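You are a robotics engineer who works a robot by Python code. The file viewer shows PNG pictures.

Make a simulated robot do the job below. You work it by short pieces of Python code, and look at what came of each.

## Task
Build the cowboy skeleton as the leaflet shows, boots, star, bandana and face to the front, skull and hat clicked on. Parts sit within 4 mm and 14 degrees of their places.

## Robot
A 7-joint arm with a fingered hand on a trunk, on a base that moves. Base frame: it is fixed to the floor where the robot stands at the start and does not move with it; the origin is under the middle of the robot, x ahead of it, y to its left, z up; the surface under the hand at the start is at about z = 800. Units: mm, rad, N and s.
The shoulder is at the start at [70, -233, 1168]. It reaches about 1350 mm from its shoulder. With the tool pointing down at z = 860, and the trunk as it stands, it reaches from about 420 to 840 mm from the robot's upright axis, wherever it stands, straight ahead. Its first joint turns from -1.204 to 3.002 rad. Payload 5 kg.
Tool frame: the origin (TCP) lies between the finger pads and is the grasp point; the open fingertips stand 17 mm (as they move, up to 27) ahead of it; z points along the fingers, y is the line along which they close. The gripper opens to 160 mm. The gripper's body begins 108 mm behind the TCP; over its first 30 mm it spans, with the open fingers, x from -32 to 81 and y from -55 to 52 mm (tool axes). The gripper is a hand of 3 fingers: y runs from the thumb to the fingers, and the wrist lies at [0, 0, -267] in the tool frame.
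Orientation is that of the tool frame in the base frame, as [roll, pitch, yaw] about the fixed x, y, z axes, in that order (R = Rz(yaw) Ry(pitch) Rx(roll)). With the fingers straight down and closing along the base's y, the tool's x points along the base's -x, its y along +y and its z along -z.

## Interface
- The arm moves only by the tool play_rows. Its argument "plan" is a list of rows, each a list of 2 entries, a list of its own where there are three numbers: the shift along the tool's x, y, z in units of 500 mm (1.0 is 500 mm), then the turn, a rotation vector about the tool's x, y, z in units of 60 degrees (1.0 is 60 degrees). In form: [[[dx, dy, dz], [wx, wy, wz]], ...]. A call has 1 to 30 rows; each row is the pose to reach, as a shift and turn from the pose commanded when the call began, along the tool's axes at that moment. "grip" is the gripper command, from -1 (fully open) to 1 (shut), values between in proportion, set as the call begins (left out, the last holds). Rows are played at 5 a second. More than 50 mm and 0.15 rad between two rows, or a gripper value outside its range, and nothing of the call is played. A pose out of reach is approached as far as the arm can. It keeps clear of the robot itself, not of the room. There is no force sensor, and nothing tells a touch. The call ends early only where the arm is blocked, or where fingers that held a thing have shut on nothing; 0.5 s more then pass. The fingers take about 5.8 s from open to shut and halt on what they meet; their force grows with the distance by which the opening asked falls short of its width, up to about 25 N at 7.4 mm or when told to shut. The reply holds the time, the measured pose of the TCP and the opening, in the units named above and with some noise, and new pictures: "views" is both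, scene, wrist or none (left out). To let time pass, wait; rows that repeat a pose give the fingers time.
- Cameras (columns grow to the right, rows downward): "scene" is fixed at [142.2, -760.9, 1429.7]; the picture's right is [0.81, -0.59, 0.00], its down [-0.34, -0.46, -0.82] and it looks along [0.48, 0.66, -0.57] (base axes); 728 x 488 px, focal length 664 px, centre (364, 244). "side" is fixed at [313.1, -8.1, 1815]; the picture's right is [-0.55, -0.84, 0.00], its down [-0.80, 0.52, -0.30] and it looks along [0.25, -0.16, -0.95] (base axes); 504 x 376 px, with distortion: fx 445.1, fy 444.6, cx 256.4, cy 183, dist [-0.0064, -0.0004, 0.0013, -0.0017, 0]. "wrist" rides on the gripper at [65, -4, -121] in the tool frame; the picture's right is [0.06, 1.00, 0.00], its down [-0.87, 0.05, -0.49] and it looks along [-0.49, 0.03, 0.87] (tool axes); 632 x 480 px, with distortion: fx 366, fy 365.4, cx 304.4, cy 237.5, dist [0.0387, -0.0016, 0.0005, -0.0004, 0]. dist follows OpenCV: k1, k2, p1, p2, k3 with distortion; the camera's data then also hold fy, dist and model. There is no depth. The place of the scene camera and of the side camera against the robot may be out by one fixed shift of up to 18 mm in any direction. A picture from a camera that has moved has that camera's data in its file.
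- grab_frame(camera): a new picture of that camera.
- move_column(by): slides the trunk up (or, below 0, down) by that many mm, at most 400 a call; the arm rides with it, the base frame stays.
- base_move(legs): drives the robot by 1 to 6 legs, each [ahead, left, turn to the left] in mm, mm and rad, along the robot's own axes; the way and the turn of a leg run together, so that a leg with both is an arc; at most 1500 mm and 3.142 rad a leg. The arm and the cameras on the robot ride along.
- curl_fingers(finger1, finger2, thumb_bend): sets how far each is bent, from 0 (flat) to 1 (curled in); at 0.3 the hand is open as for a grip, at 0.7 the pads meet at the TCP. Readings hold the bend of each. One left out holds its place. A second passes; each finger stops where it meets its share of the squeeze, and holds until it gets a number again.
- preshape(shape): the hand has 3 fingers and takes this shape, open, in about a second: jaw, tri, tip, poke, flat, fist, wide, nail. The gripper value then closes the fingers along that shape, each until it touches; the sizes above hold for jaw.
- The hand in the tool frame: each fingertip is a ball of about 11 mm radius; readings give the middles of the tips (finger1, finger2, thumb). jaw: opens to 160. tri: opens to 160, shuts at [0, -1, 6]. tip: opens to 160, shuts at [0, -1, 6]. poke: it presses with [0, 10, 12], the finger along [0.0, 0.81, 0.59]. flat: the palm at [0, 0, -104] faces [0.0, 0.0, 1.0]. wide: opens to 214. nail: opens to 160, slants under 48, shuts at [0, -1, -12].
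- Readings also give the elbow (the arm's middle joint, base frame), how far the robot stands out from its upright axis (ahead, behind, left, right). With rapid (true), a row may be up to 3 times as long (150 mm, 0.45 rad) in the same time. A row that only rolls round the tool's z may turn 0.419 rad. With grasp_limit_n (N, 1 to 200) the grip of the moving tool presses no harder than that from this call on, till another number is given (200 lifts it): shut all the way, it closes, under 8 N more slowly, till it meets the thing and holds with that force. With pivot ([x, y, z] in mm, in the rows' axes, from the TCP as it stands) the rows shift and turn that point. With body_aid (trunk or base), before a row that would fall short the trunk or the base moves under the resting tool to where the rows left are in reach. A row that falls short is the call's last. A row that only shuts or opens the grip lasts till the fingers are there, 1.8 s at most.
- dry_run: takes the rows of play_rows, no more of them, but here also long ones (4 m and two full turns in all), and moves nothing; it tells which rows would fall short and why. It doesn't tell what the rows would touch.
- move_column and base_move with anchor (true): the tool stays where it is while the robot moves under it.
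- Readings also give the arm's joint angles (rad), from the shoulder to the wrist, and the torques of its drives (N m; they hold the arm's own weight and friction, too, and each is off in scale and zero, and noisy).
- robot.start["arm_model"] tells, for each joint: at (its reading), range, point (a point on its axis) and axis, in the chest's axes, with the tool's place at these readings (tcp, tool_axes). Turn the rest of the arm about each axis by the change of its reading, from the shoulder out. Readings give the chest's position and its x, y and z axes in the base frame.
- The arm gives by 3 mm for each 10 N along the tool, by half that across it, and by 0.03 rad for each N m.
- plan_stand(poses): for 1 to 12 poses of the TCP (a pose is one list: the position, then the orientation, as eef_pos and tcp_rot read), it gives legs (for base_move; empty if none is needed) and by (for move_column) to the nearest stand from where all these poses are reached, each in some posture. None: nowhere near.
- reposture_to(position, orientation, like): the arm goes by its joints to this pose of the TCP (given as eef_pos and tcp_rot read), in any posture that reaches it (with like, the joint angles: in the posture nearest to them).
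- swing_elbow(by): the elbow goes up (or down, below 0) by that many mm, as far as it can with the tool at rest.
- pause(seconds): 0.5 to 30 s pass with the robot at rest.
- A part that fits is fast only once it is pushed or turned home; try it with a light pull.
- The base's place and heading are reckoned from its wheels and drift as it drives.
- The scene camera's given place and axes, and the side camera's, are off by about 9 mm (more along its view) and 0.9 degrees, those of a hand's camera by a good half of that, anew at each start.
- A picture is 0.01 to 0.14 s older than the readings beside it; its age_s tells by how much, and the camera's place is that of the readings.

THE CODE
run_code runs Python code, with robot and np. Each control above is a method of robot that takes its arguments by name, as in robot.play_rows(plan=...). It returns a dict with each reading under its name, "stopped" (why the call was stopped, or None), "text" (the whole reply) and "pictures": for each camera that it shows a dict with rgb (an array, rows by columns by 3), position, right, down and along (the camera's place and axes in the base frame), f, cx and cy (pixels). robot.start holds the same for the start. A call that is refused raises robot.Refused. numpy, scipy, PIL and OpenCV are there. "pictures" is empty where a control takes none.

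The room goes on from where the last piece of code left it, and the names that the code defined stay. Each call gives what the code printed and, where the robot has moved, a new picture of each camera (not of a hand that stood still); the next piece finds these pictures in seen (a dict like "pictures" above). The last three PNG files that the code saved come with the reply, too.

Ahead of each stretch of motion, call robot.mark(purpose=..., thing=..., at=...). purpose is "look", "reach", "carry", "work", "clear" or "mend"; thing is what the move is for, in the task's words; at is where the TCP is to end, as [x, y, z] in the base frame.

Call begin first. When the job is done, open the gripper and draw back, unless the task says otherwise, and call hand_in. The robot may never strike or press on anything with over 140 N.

Request:
begin()

```text
The code runs in /workdir/runs/start0.
time: 0.0
eef_pos: [572.3, -289.7, 1129.9]
tcp_rot: [-3.141, 0.0, 3.141]
grip_width: 159.8
shape: jaw
bend: [0.3, 0.3, 0.3]
fingertips: [[15.4, 90.6, 6.5], [-15.1, 89.8, 7.1], [-0.2, -92.2, 5.3]]
joint angles: [-0.246, 2.538, 0.52, 2.194, -0.969, 0.752, 1.258]
joint torques: [25.88, 18.38, 9.53, -9.3, 0.41, -0.29, -0.47]
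elbow: [215.8, -537.0, 1618.5]
trunk travel left (down, up): [-558.0, 382.0]
robot x, y, heading: [1.8, 0.4, 0.006]
stands out: [634.0, 280.0, 280.0, 639.0]
chest position: [3.1, -3.4, 1166.8]
chest axes: [[1.0, 0.0, -0.0028], [0.0, 1.0, 0.004], [0.0028, -0.004, 1.0]]
at 0 s; pictures: scene, wrist, side
```

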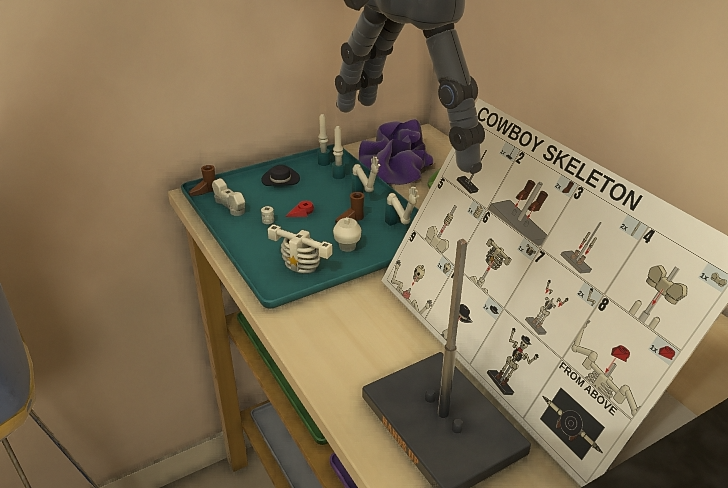

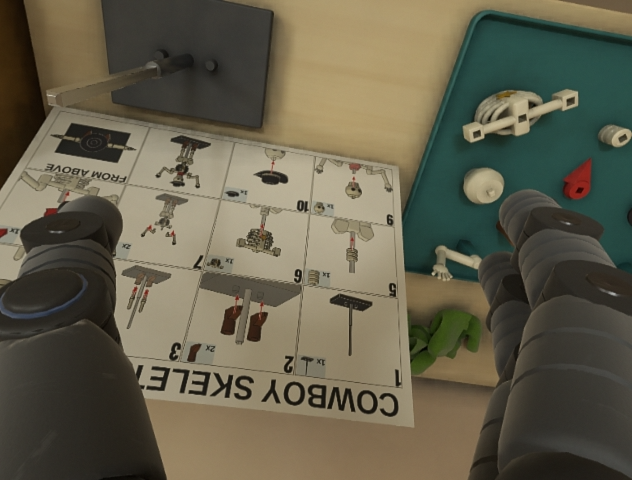

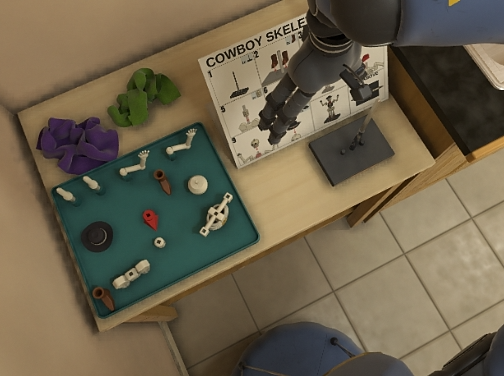

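```python
from PIL import Image
import cv2, json
print(robot.start.keys())
print(robot.start['arm_model'])
P=robot.start['pictures']
for k,v in P.items():
    print(k,{a:(b if a!='rgb' else b.shape) for a,b in v.items()})
def crop(p,box,s,name,rot=0):
    im=Image.fromarray(p['rgb'] if isinstance(p,dict) else p).crop(box)
    im=im.resize((int(im.width*s),int(im.height*s)),Image.LANCZOS)
    if rot: im=im.rotate(rot,expand=True)
    im.save(name)
crop(P['scene'],(380,90,728,488),3.5,'a.png')
crop(P['wrist'],(0,100,420,430),3.5,'b.png',180)
crop(P['scene'],(160,100,440,320),5,'c.png')
```

```text
dict_keys(['stopped', 'text', 'time', 'eef_pos', 'tcp_rot', 'grip_width', 'shape', 'bend', 'fingertips', 'joint angles', 'joint torques', 'elbow', 'trunk travel left (down, up)', 'robot x, y, heading', 'stands out', 'chest position', 'chest axes', 'pictures', 'arm_model'])
{'at': [-0.24557, 2.53788, 0.52046, 2.1937, -0.96848, 0.75224, 1.25873], 'range': [[-1.15192, 2.96706], [-0.40143, 2.56563], [-2.56563, 2.56563], [0.03491, 2.51327], [-1.46608, 1.46608], [-2.00713, 2.00713], [-3.00197, 3.00197]], 'point': [[66.8, -140.6, 1.3], [66.8, -228.5, 1.6], [100.1, -323.6, 136.7], [212.2, -530.1, 454.1], [502.8, -257.6, 303.7], [564.4, -277.9, 235.3], [564.7, -278.3, 180.3]], 'axis': [[0.0, -1.0, 0.004], [-0.9707, 0.001, 0.2404], [0.1979, -0.5645, 0.8014], [-0.3642, 0.7166, 0.5948], [0.6916, -0.2195, 0.6881], [0.3076, 0.9515, -0.0056], [0.0047, -0.0074, -1.0]], 'slides': [False, False, False, False, False, False, False], 'tcp': [565.6, -279.9, -31.4], 'tool_axes': [[-1.0, 0.0005, -0.0047], [0.0006, 1.0, -0.0074], [0.0047, -0.0074, -1.0]]}
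scene {'position': array([ 142.2, -760.9, 1429.7]), 'right': array([ 0.8089, -0.588 ,  0.    ]), 'down': array([-0.3355, -0.4616, -0.8212]), 'along': array([ 0.4828,  0.6643, -0.5706]), 'f': 663.5, 'cx': 364.0, 'cy': 244.0, 'age_s': 0.114, 'rgb': (488, 728, 3)}
wrist {'position': array([ 505.5, -293.1, 1250.1]), 'right': array([-6.33e-02,  9.98e-01,  8.00e-04]), 'down': array([0.8708, 0.0548, 0.4886]), 'along': array([ 0.4875,  0.0316, -0.8725]), 'f': 366.0, 'cx': 304.4, 'cy': 237.5, 'fy': 365.4, 'dist': array([ 0.0387, -0.0016,  0.0005, -0.0004,  0.    ]), 'model': 'radial', 'age_s': 0.032, 'rgb': (480, 632, 3)}
side {'position': array([ 313.1,   -8.1, 1815. ]), 'right': array([-0.5484, -0.8362,  0.    ]), 'down': array([-0.7981,  0.5234, -0.2985]), 'along': array([ 0.2496, -0.1637, -0.9544]), 'f': 445.1, 'cx': 256.4, 'cy': 183.0, 'fy': 444.6, 'dist': array([-0.0064, -0.0004,  0.0013, -0.0017,  0.    ]), 'model': 'radial', 'age_s': 0.102, 'rgb': (376, 504, 3)}
at 0 s; pictures: a.png, b.png, c.png
```

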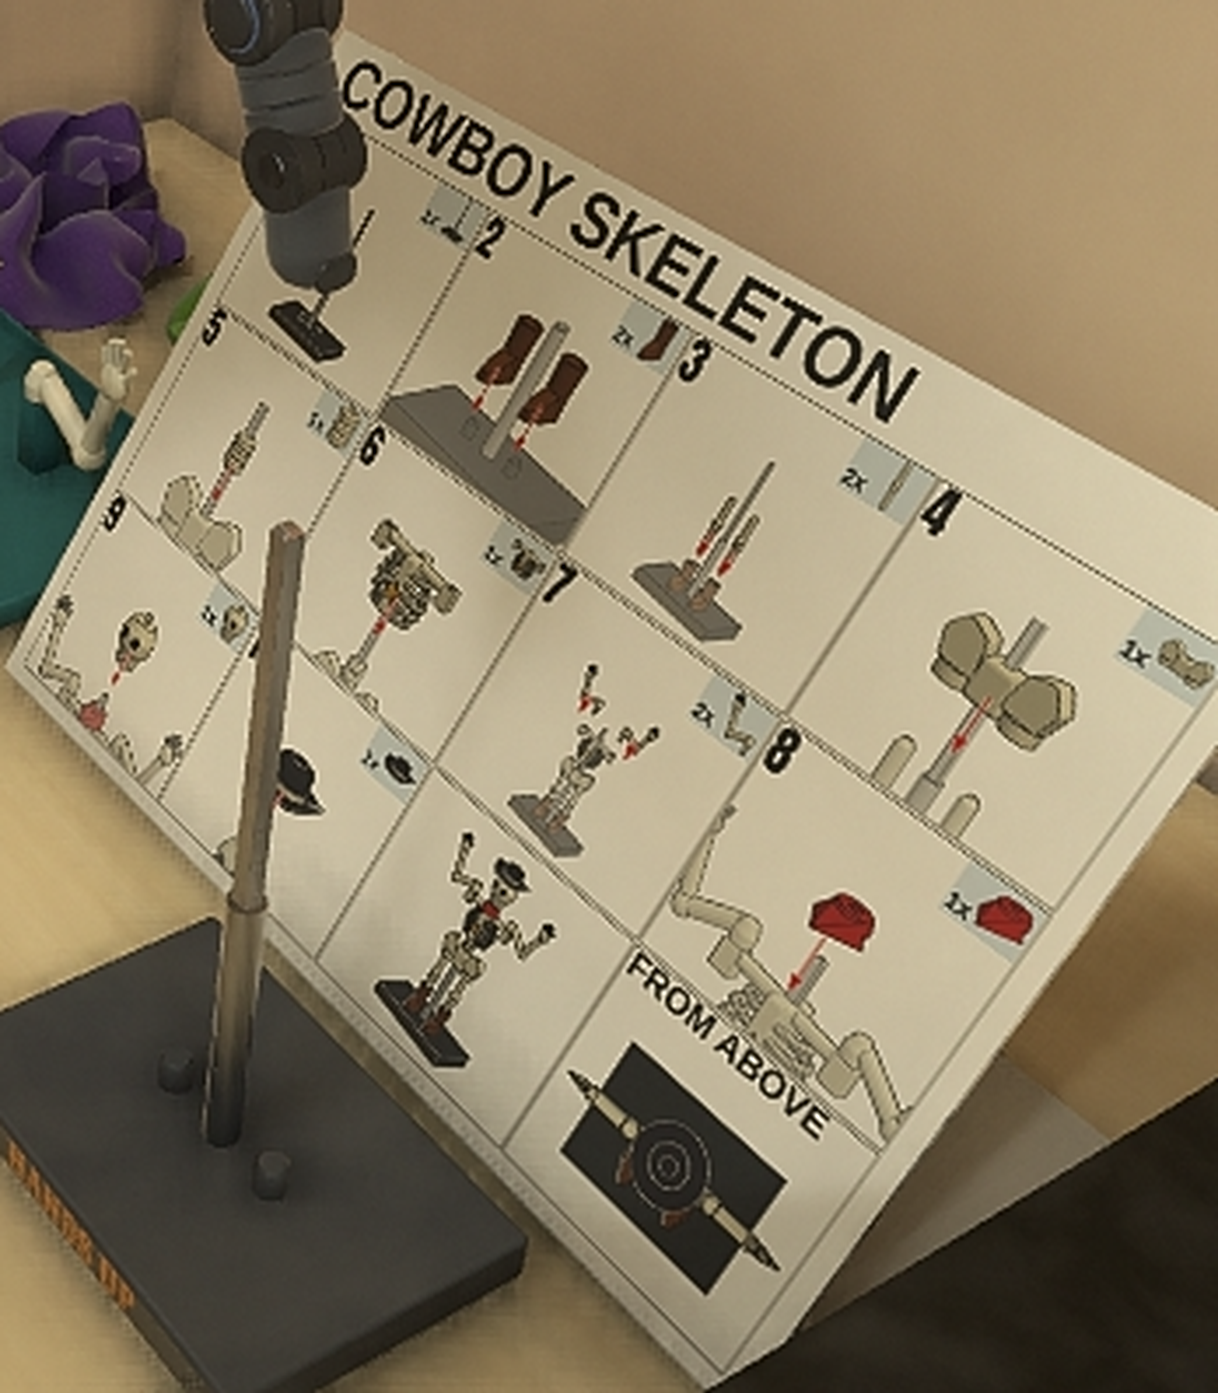

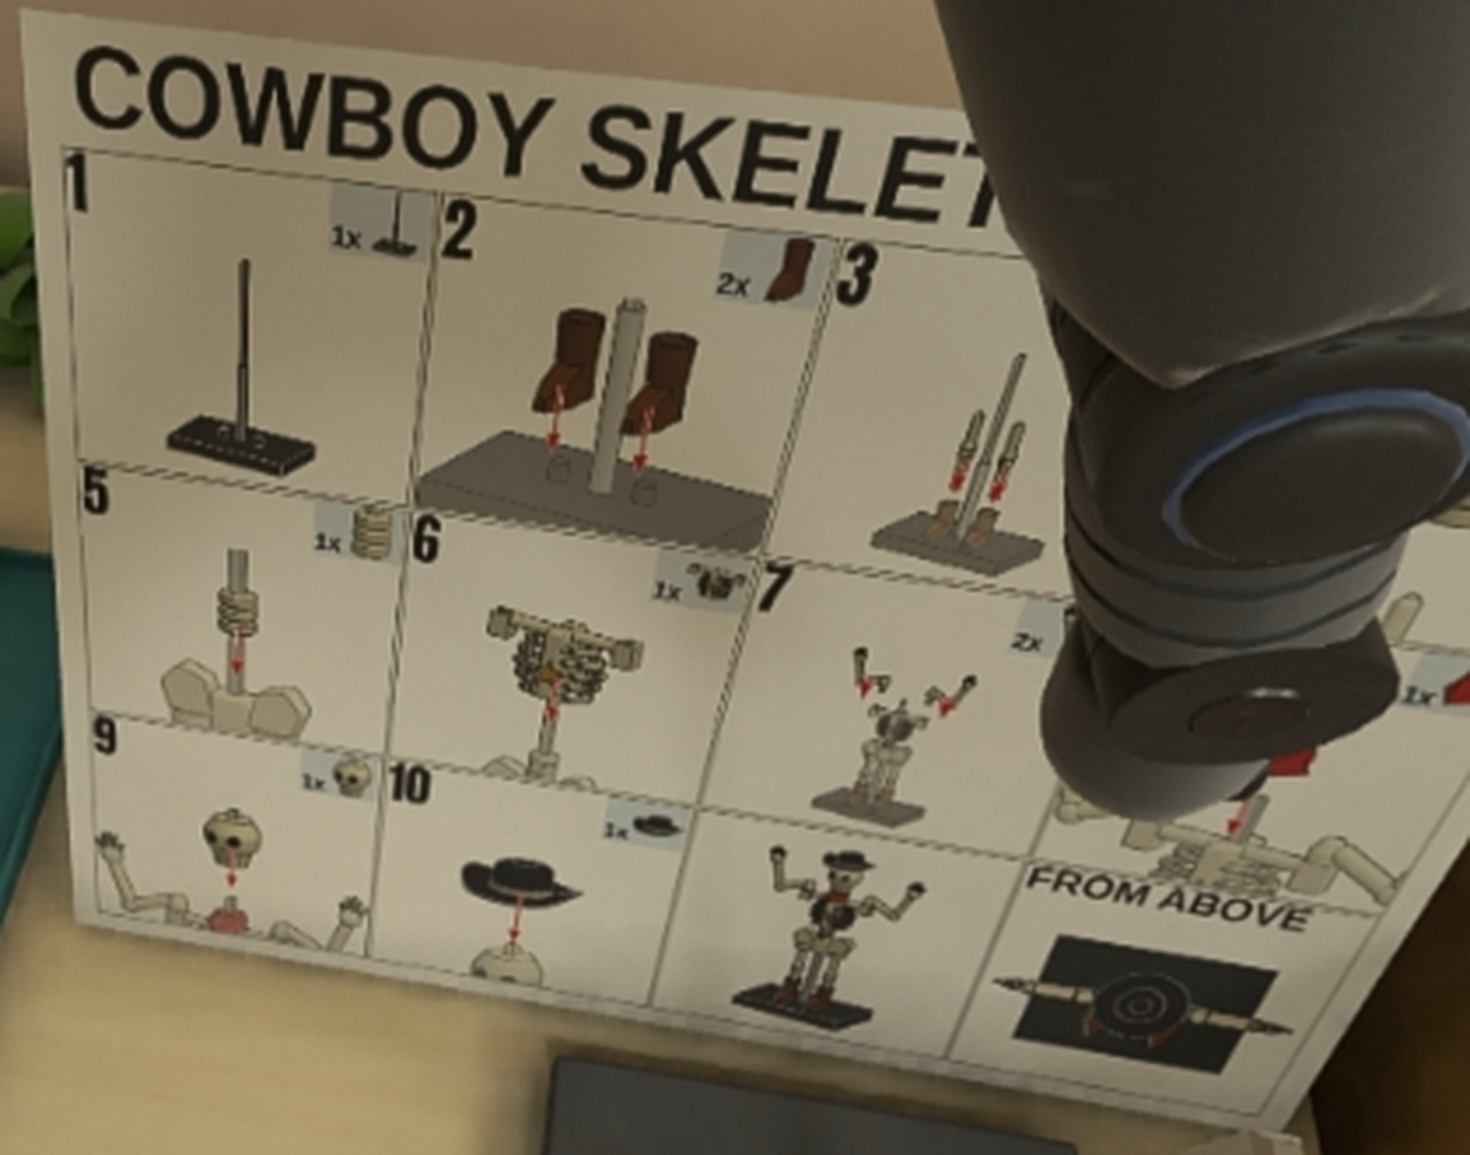

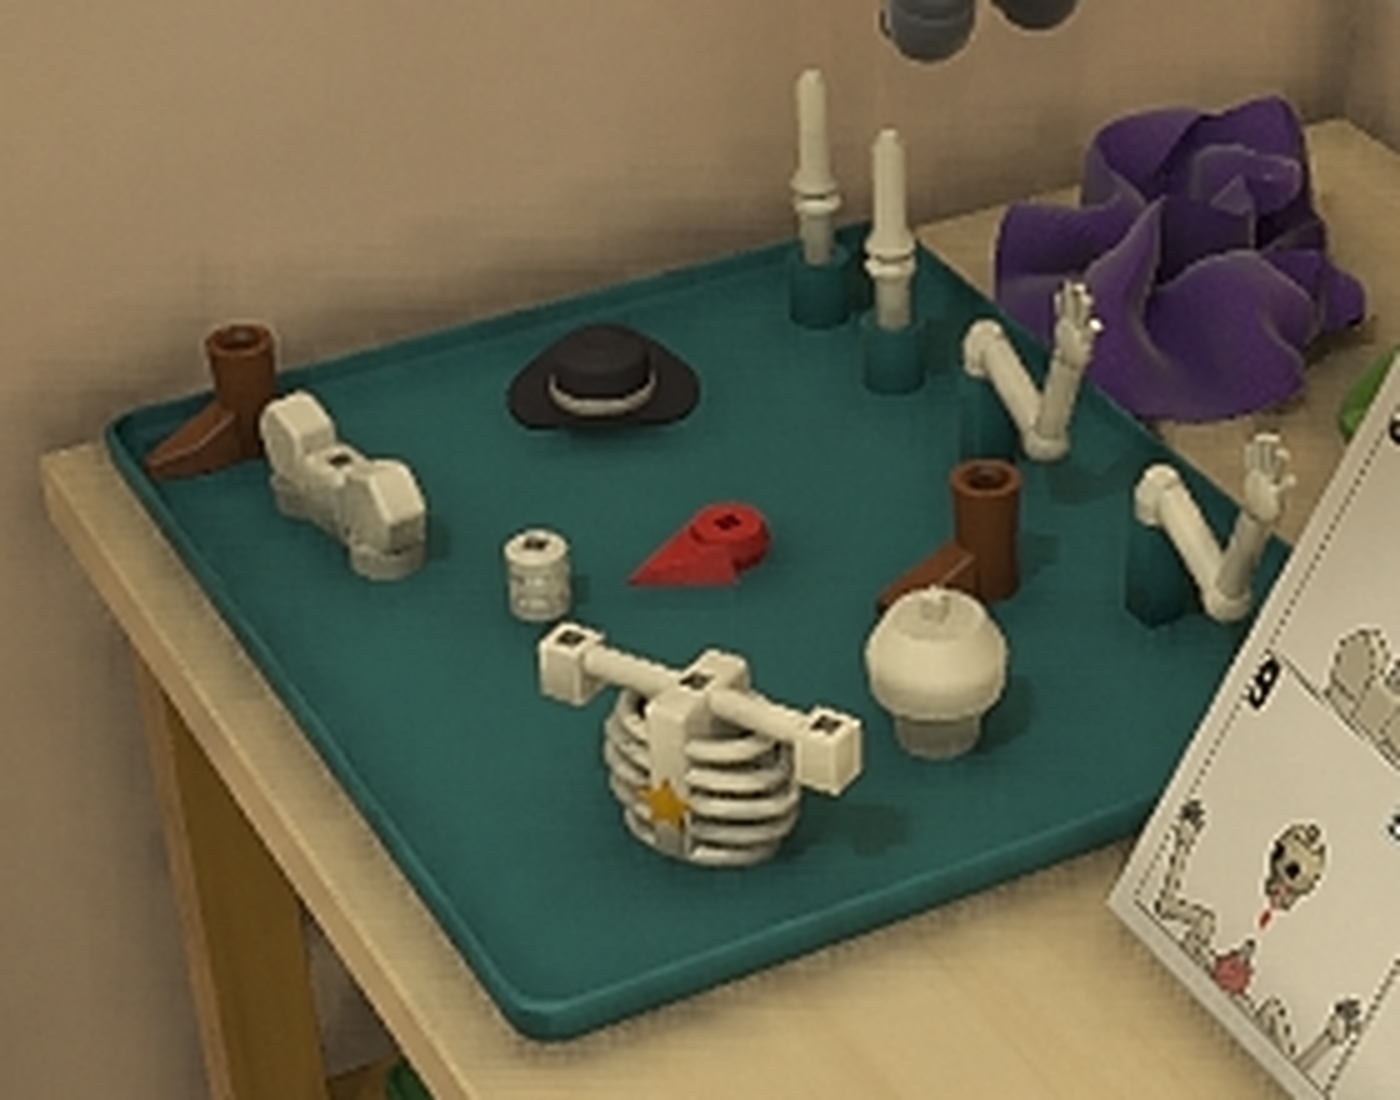

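```python
import time
def grab(cam,n=6):
    fr=[];pos=[];ax={'right':[],'down':[],'along':[]}
    for i in range(n):
        r=robot.grab_frame(camera=cam)
        p=r['pictures'][cam]
        fr.append(p['rgb'].astype(np.float32)); pos.append(p['position'])
        for k in ax: ax[k].append(p[k])
    p=dict(p); p['rgb']=np.clip(np.mean(fr,0)+0.5,0,255).astype(np.uint8); p['position']=np.mean(pos,0)
    p['pos_sd']=np.std(pos,0)
    for k in ax: p[k]=np.mean(ax[k],0)
    p['r']=r
    return p
t=time.time()
S0=grab('scene');W0=grab('wrist');D0=grab('side')
print(time.time()-t)
print(W0['r']['text'],W0['pos_sd'],W0['position'],W0['right'],W0['along'])
print(W0['r'].keys())
crop(D0,(40,110,270,330),6,'a.png')
crop(W0,(400,0,632,300),5,'b.png')
crop(W0,(30,0,290,140),5,'c.png')
```

```text
7.40916895866394
taken [0.00000000e+00 5.68434189e-14 2.27373675e-13] [ 505.5 -293.1 1250.1] [-6.33e-02  9.98e-01  8.00e-04] [ 0.4875  0.0316 -0.8725]
dict_keys(['stopped', 'text', 'taken', 'pictures'])
at 0 s; pictures: a.png, b.png, c.png
```

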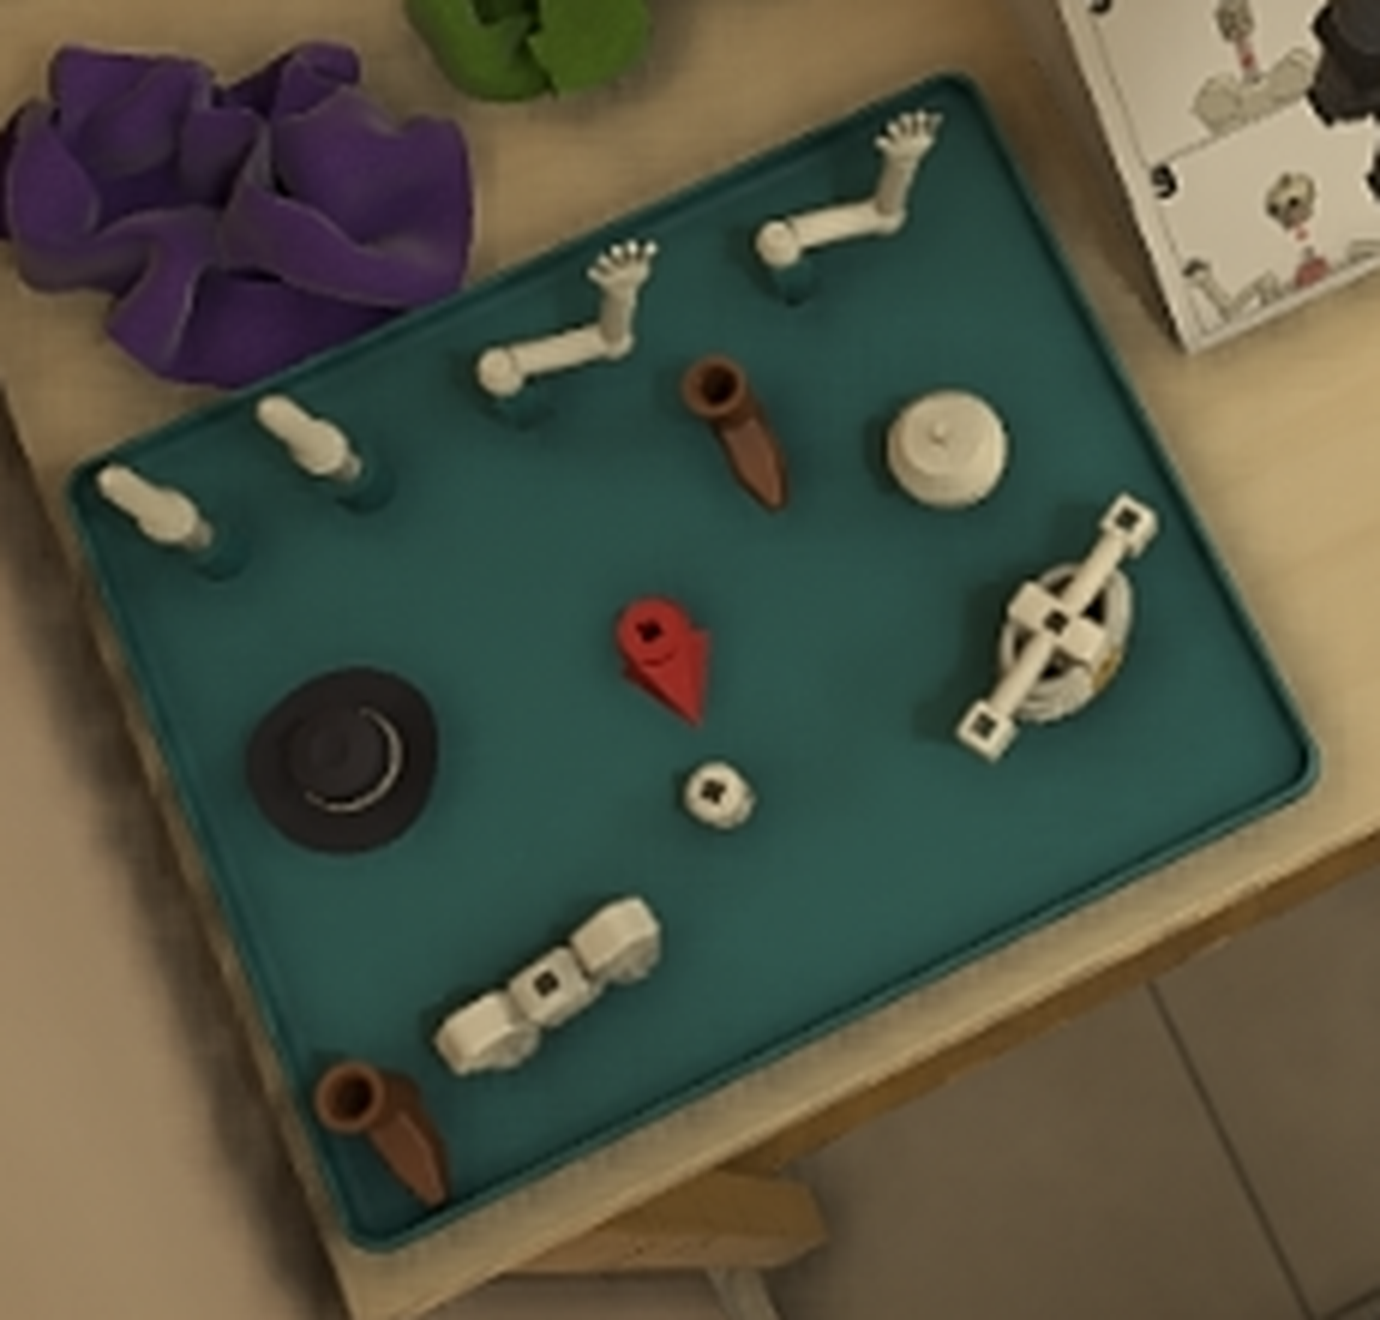

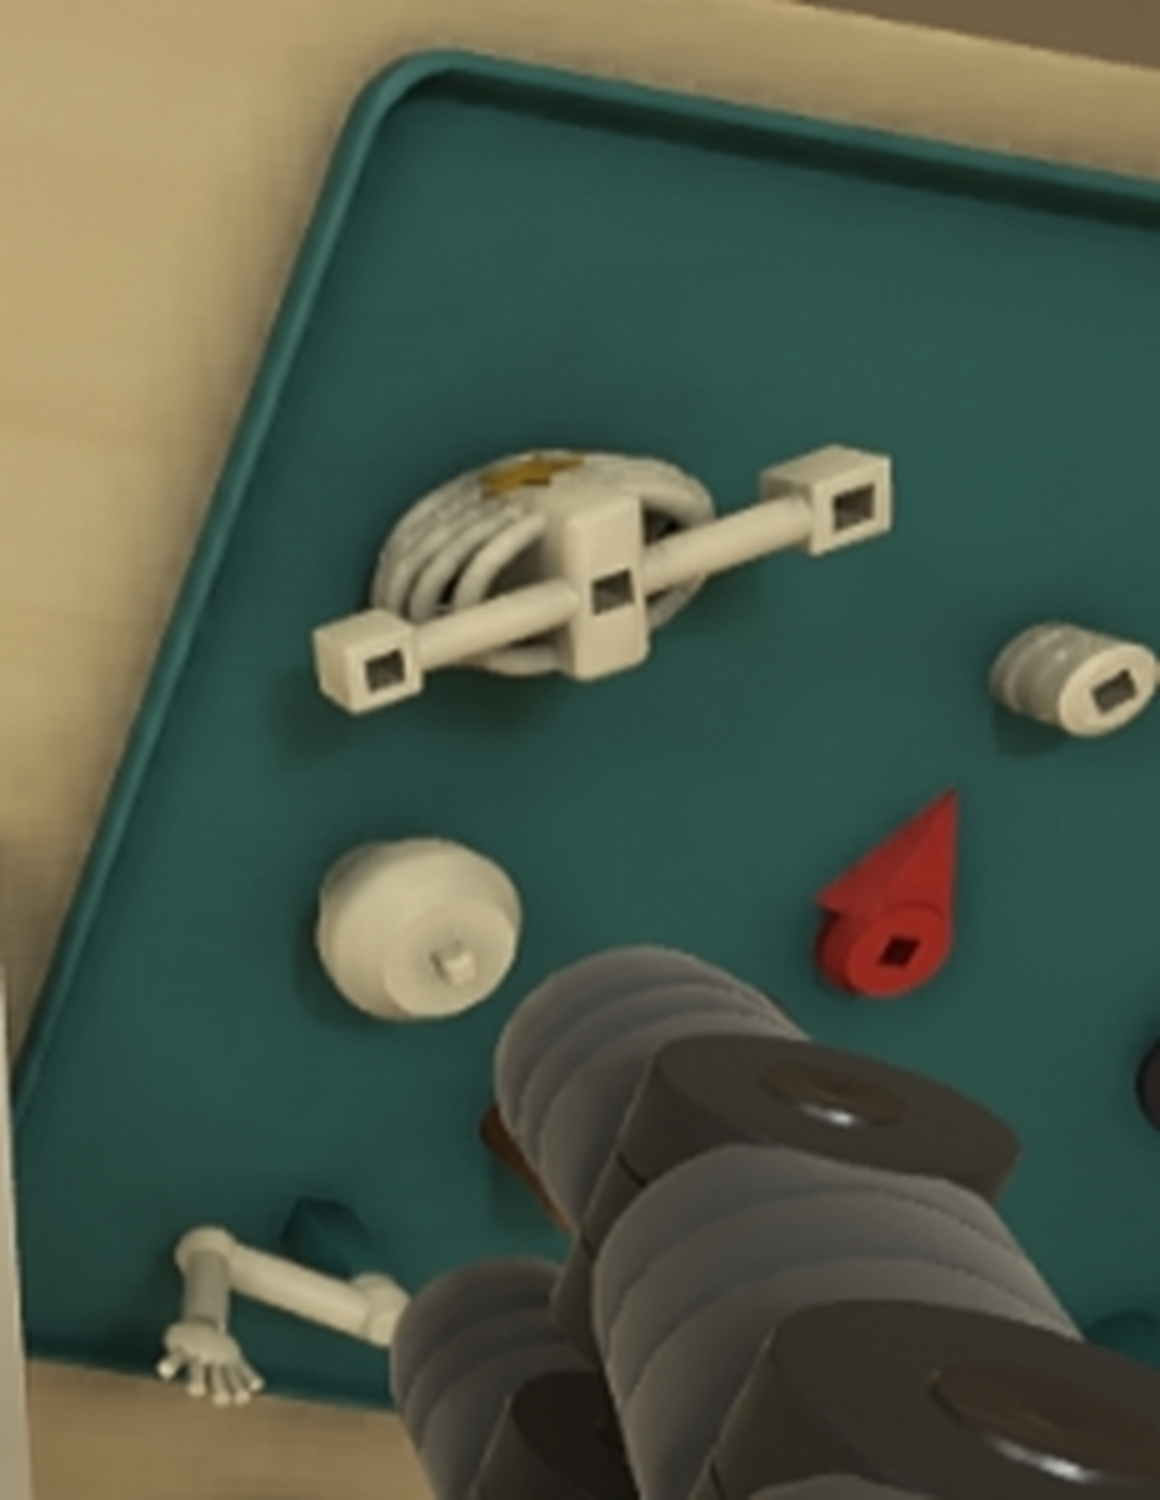

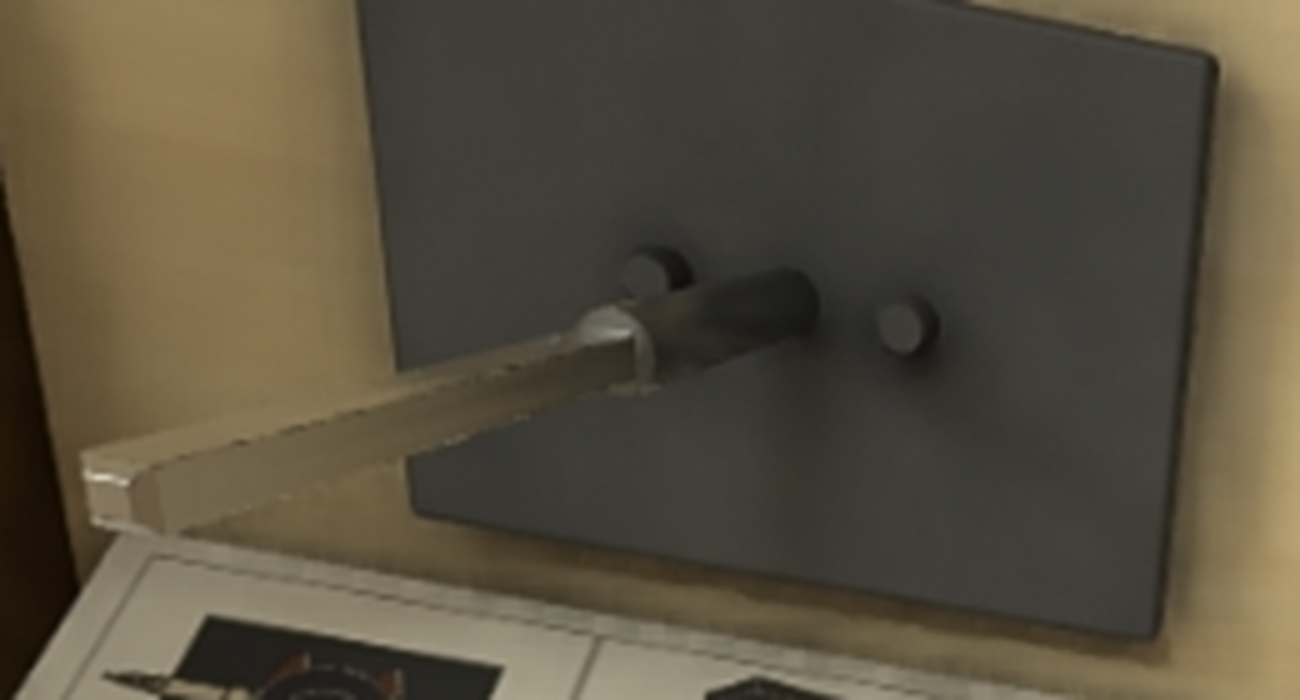

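```python
from scipy.spatial.transform import Rotation as Rot
from scipy.optimize import least_squares
np.set_printoptions(precision=2,suppress=True,linewidth=160)
def camR(p):
    M=np.array([p['right'],p['down'],p['along']],float).T
    u,_,vt=np.linalg.svd(M); return u@vt
def K(p): return np.array([[p['f'],0,p['cx']],[0,p.get('fy',p['f']),p['cy']],[0,0,1.]])
def proj(p,X):
    X=np.atleast_2d(np.array(X,float)); R=camR(p)
    Xc=(X-p['position'])@R
    x=Xc[:,0]/Xc[:,2];y=Xc[:,1]/Xc[:,2]
    k1,k2,p1,p2,k3=p.get('dist',np.zeros(5))
    r2=x*x+y*y;d=1+k1*r2+k2*r2*r2+k3*r2**3
    xd=x*d+2*p1*x*y+p2*(r2+2*x*x);yd=y*d+p1*(r2+2*y*y)+2*p2*x*y
    return np.squeeze(np.stack([p['f']*xd+p['cx'],p.get('fy',p['f'])*yd+p['cy']],1))
def ray(p,uv):
    n=cv2.undistortPoints(np.array([[uv]],float),K(p),np.array(p.get('dist',np.zeros(5)),float))[0,0]
    d=camR(p)@np.array([n[0],n[1],1]); return np.array(p['position'],float),d/np.linalg.norm(d)
def onz(p,uv,z):
    o,d=ray(p,uv); return o+d*(z-o[2])/d[2]
def tri(obs):
    A=np.zeros((3,3));b=np.zeros(3)
    rs=[ray(p,uv) for p,uv in obs]
    for o,d in rs:
        M=np.eye(3)-np.outer(d,d);A+=M;b+=M@o
    X=np.linalg.solve(A,b)
    return X,[float(round(np.linalg.norm(np.cross(X-o,d)),1)) for o,d in rs]
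sc=lambda x,y:(160+x/5,100+y/5)
sd=lambda x,y:(40+x/6,110+y/6)
wr=lambda x,y:(400+x/5,y/5)
pts={
'ribL':{'S':sc(571,638),'D':sd(986,727),'W':wr(853,505)},
'ribC':{'S':sc(695,682),'D':sd(1057,622),'W':wr(613,590)},
'ribR':{'S':sc(826,724),'D':sd(1128,520),'W':wr(384,669)},
'spine':{'S':sc(536,544),'D':sd(714,792),'W':wr(1113,690)},
'band':{'S':sc(728,522),'D':sd(651,630),'W':wr(899,951)},
'bandtip':{'S':sc(628,583),'D':sd(699,726),'W':wr(956,790)},
'skull':{'S':sc(936,592),'D':sd(938,430),'W':wr(459,968)},
'pelvis':{'S':sc(341,460),'D':sd(546,985)},
'boot1':{'S':sc(239,338),'D':sd(349,1097)},
'boot2':{'S':sc(986,476),'D':sd(715,384)},
'leg1':{'S':sc(811,74),'D':sd(112,480)},
'leg2':{'S':sc(889,134),'D':sd(272,410)},
'sh1':{'S':sc(983,338),'D':sd(500,370)},
'sh2':{'S':sc(1158,484),'D':sd(777,243)},
}
C0={'S':S0,'D':D0,'W':W0}
for k,v in pts.items():
    print(k,*tri([(C0[c],uv) for c,uv in v.items()]),'| SD',*tri([(C0[c],uv) for c,uv in v.items() if c!='W']))
crop(D0,(295,80,405,200),10,'a.png')
crop(S0,(350,225,550,488),5,'b.png')
```

```text
ribL [534.89 -17.76 872.73] [17.6, 4.7, 20.9] | SD [523.1  -15.62 886.61] [4.0, 4.0]
ribC [552.72 -59.71 874.68] [16.8, 4.3, 20.2] | SD [541.61 -56.31 885.89] [4.2, 4.2]
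ribR [ 570.05 -102.09  878.05] [15.4, 4.5, 19.3] | SD [559.93 -97.55 886.55] [3.8, 3.8]
spine [574.53  77.56 842.17] [19.3, 3.4, 21.7] | SD [562.05  78.4  858.61] [4.9, 4.9]
band [641.65  66.43 833.48] [18.7, 2.8, 21.1] | SD [630.03  69.31 847.54] [5.4, 5.4]
bandtip [604.35  71.36 820.35] [18.7, 2.7, 21.0] | SD [592.38  73.14 835.15] [5.3, 5.3]
skull [635.47 -63.71 877.77] [15.7, 4.4, 19.4] | SD [626.48 -57.68 886.13] [4.2, 4.2]
pelvis [533.8  161.17 860.94] [5.3, 5.3] | SD [533.8  161.17 860.94] [5.3, 5.3]
boot1 [532.86 232.57 877.09] [6.1, 6.1] | SD [532.86 232.57 877.09] [6.1, 6.1]
boot2 [688.86   1.91 877.51] [5.3, 5.3] | SD [688.86   1.91 877.51] [5.3, 5.3]
leg1 [747.01 191.   936.57] [6.1, 6.1] | SD [747.01 191.   936.57] [6.1, 6.1]
leg2 [741.28 133.81 935.39] [5.1, 5.1] | SD [741.28 133.81 935.39] [5.1, 5.1]
sh1 [732.7   64.92 887.33] [5.4, 5.4] | SD [732.7   64.92 887.33] [5.4, 5.4]
sh2 [722.38 -45.04 885.05] [4.5, 4.5] | SD [722.38 -45.04 885.05] [4.5, 4.5]
at 0 s; pictures: a.png, b.png
```

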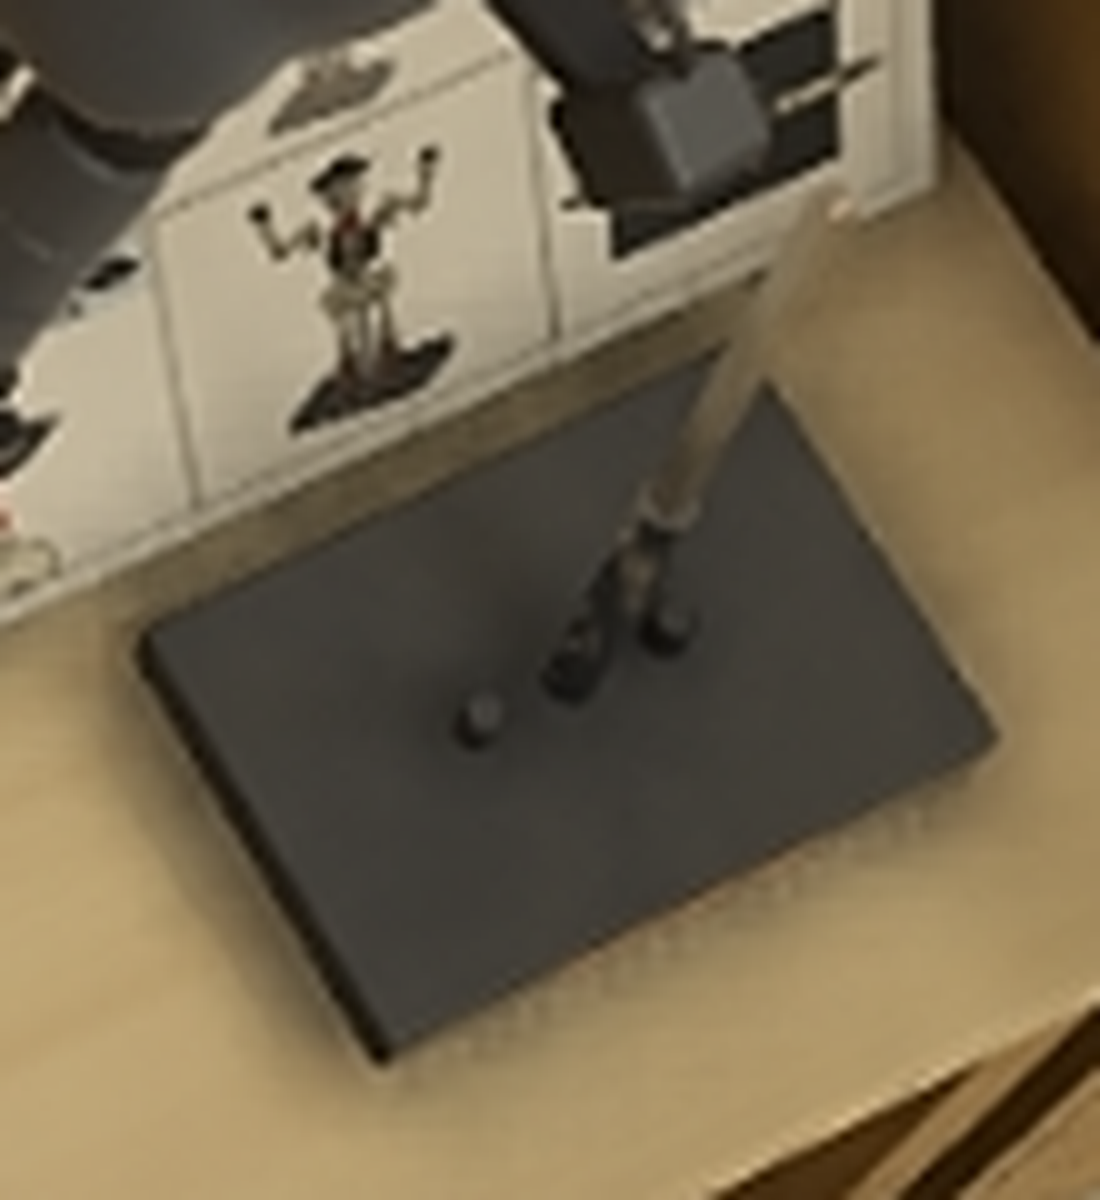

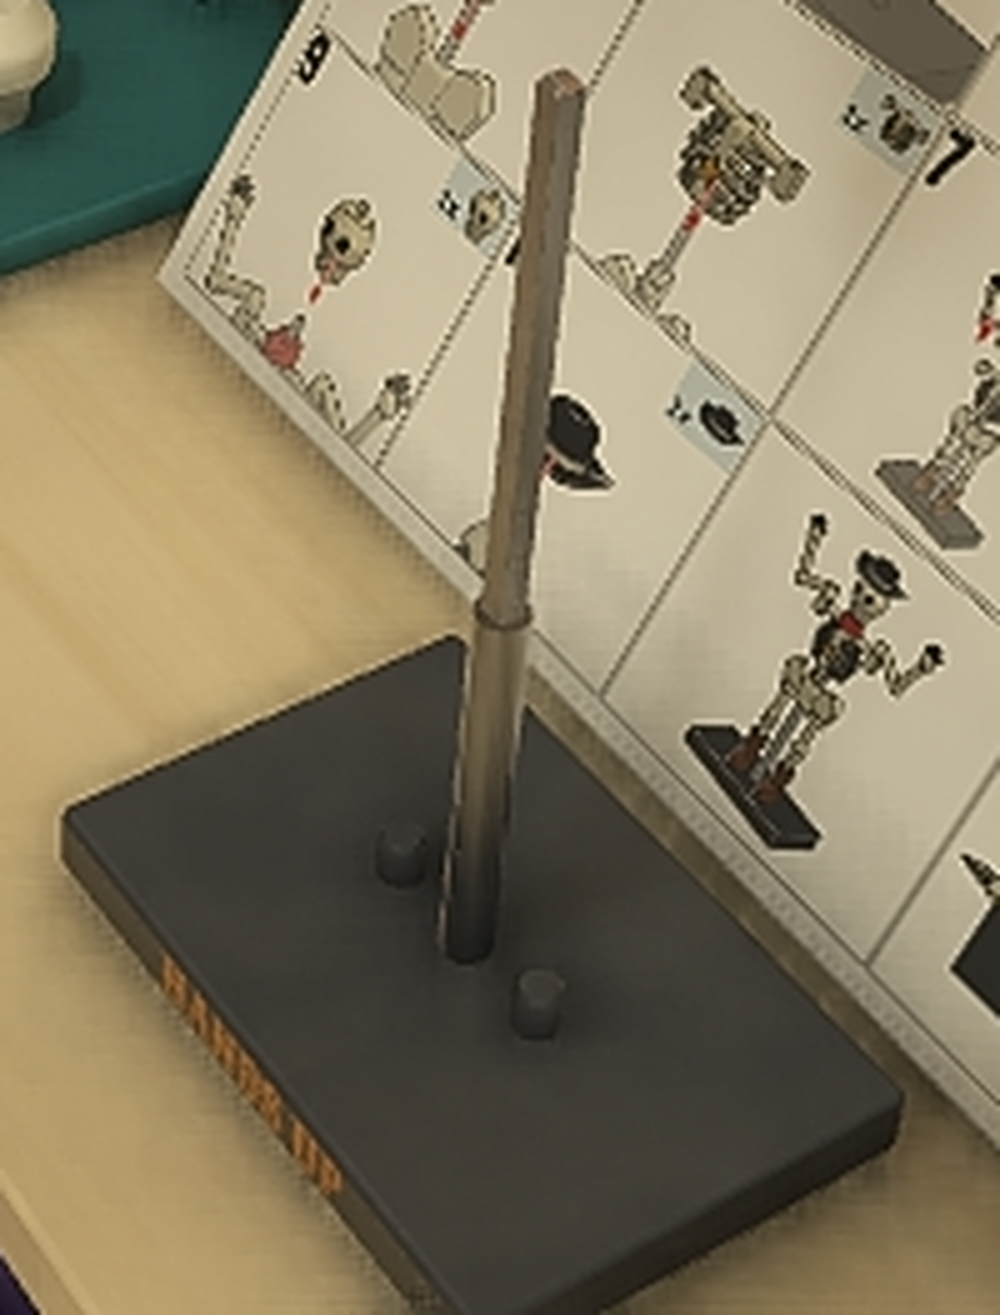

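```python
from PIL import ImageDraw
def Rof(r): return Rot.from_euler('xyz',r['tcp_rot']).as_matrix()
def view(p,box,s,name=None,marks=None,grid=10):
    x0,y0,x1,y1=[int(round(b)) for b in box]
    im=Image.fromarray(p['rgb'] if isinstance(p,dict) else p).crop((x0,y0,x1,y1))
    im=im.resize((int(im.width*s),int(im.height*s)),Image.BICUBIC)
    d=ImageDraw.Draw(im)
    if grid:
        for x in range((x0//grid+1)*grid,x1,grid):
            d.line([((x-x0)*s,0),((x-x0)*s,6)],fill=(255,255,0)); d.text(((x-x0)*s-8,7),str(x),fill=(255,255,0))
        for y in range((y0//grid+1)*grid,y1,grid):
            d.line([(0,(y-y0)*s),(6,(y-y0)*s)],fill=(255,255,0)); d.text((8,(y-y0)*s-5),str(y),fill=(255,255,0))
    if marks is not None:
        for m in marks:
            m=np.array(m,float)
            if m.ndim==1:
                x=(m[0]-x0)*s;y=(m[1]-y0)*s
                d.line([(x-5,y),(x+5,y)],fill=(255,0,255));d.line([(x,y-5),(x,y+5)],fill=(255,0,255))
            else:
                d.line([((a-x0)*s,(b-y0)*s) for a,b in m],fill=(0,255,255))
    if name: im.save(name)
    return im
def side_by(ims,name,vertical=False):
    if vertical:
        W=max(i.width for i in ims);H=sum(i.height for i in ims)
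    else:
        W=sum(i.width for i in ims);H=max(i.height for i in ims)
    o=Image.new('RGB',(W,H));x=0
    for i in ims:
        o.paste(i,(0,x) if vertical else (x,0));x+=i.height if vertical else i.width
    o.save(name)
def sph(p,c,r):
    d=np.array(c)-p['position'];L=np.linalg.norm(d);d/=L
    a=np.cross(d,[0.3,0.2,1]);a/=np.linalg.norm(a);b=np.cross(d,a)
    t=np.linspace(0,2*np.pi,40);rr=r*np.sqrt(1-r*r/L/L);cc=np.array(c)-d*r*r/L
    return proj(p,cc+rr*(np.outer(np.cos(t),a)+np.outer(np.sin(t),b)))
r0=robot.start
tipsW=np.array(r0['eef_pos'])+np.array(r0['fingertips'])@Rof(r0).T
print(tipsW)
view(S0,(320,60,500,190),7,'a.png',[sph(S0,t,11) for t in tipsW])
view(D0,(190,40,320,180),8,'b.png',[sph(D0,t,11) for t in tipsW])
view(W0,(0,150,632,350),2.4,'c.png',[sph(W0,t,11) for t in tipsW],grid=50)
```

```text
[[ 556.95 -199.09 1123.35]
 [ 587.45 -199.91 1122.75]
 [ 572.45 -381.9  1124.65]]
at 0 s; pictures: a.png, b.png, c.png
```

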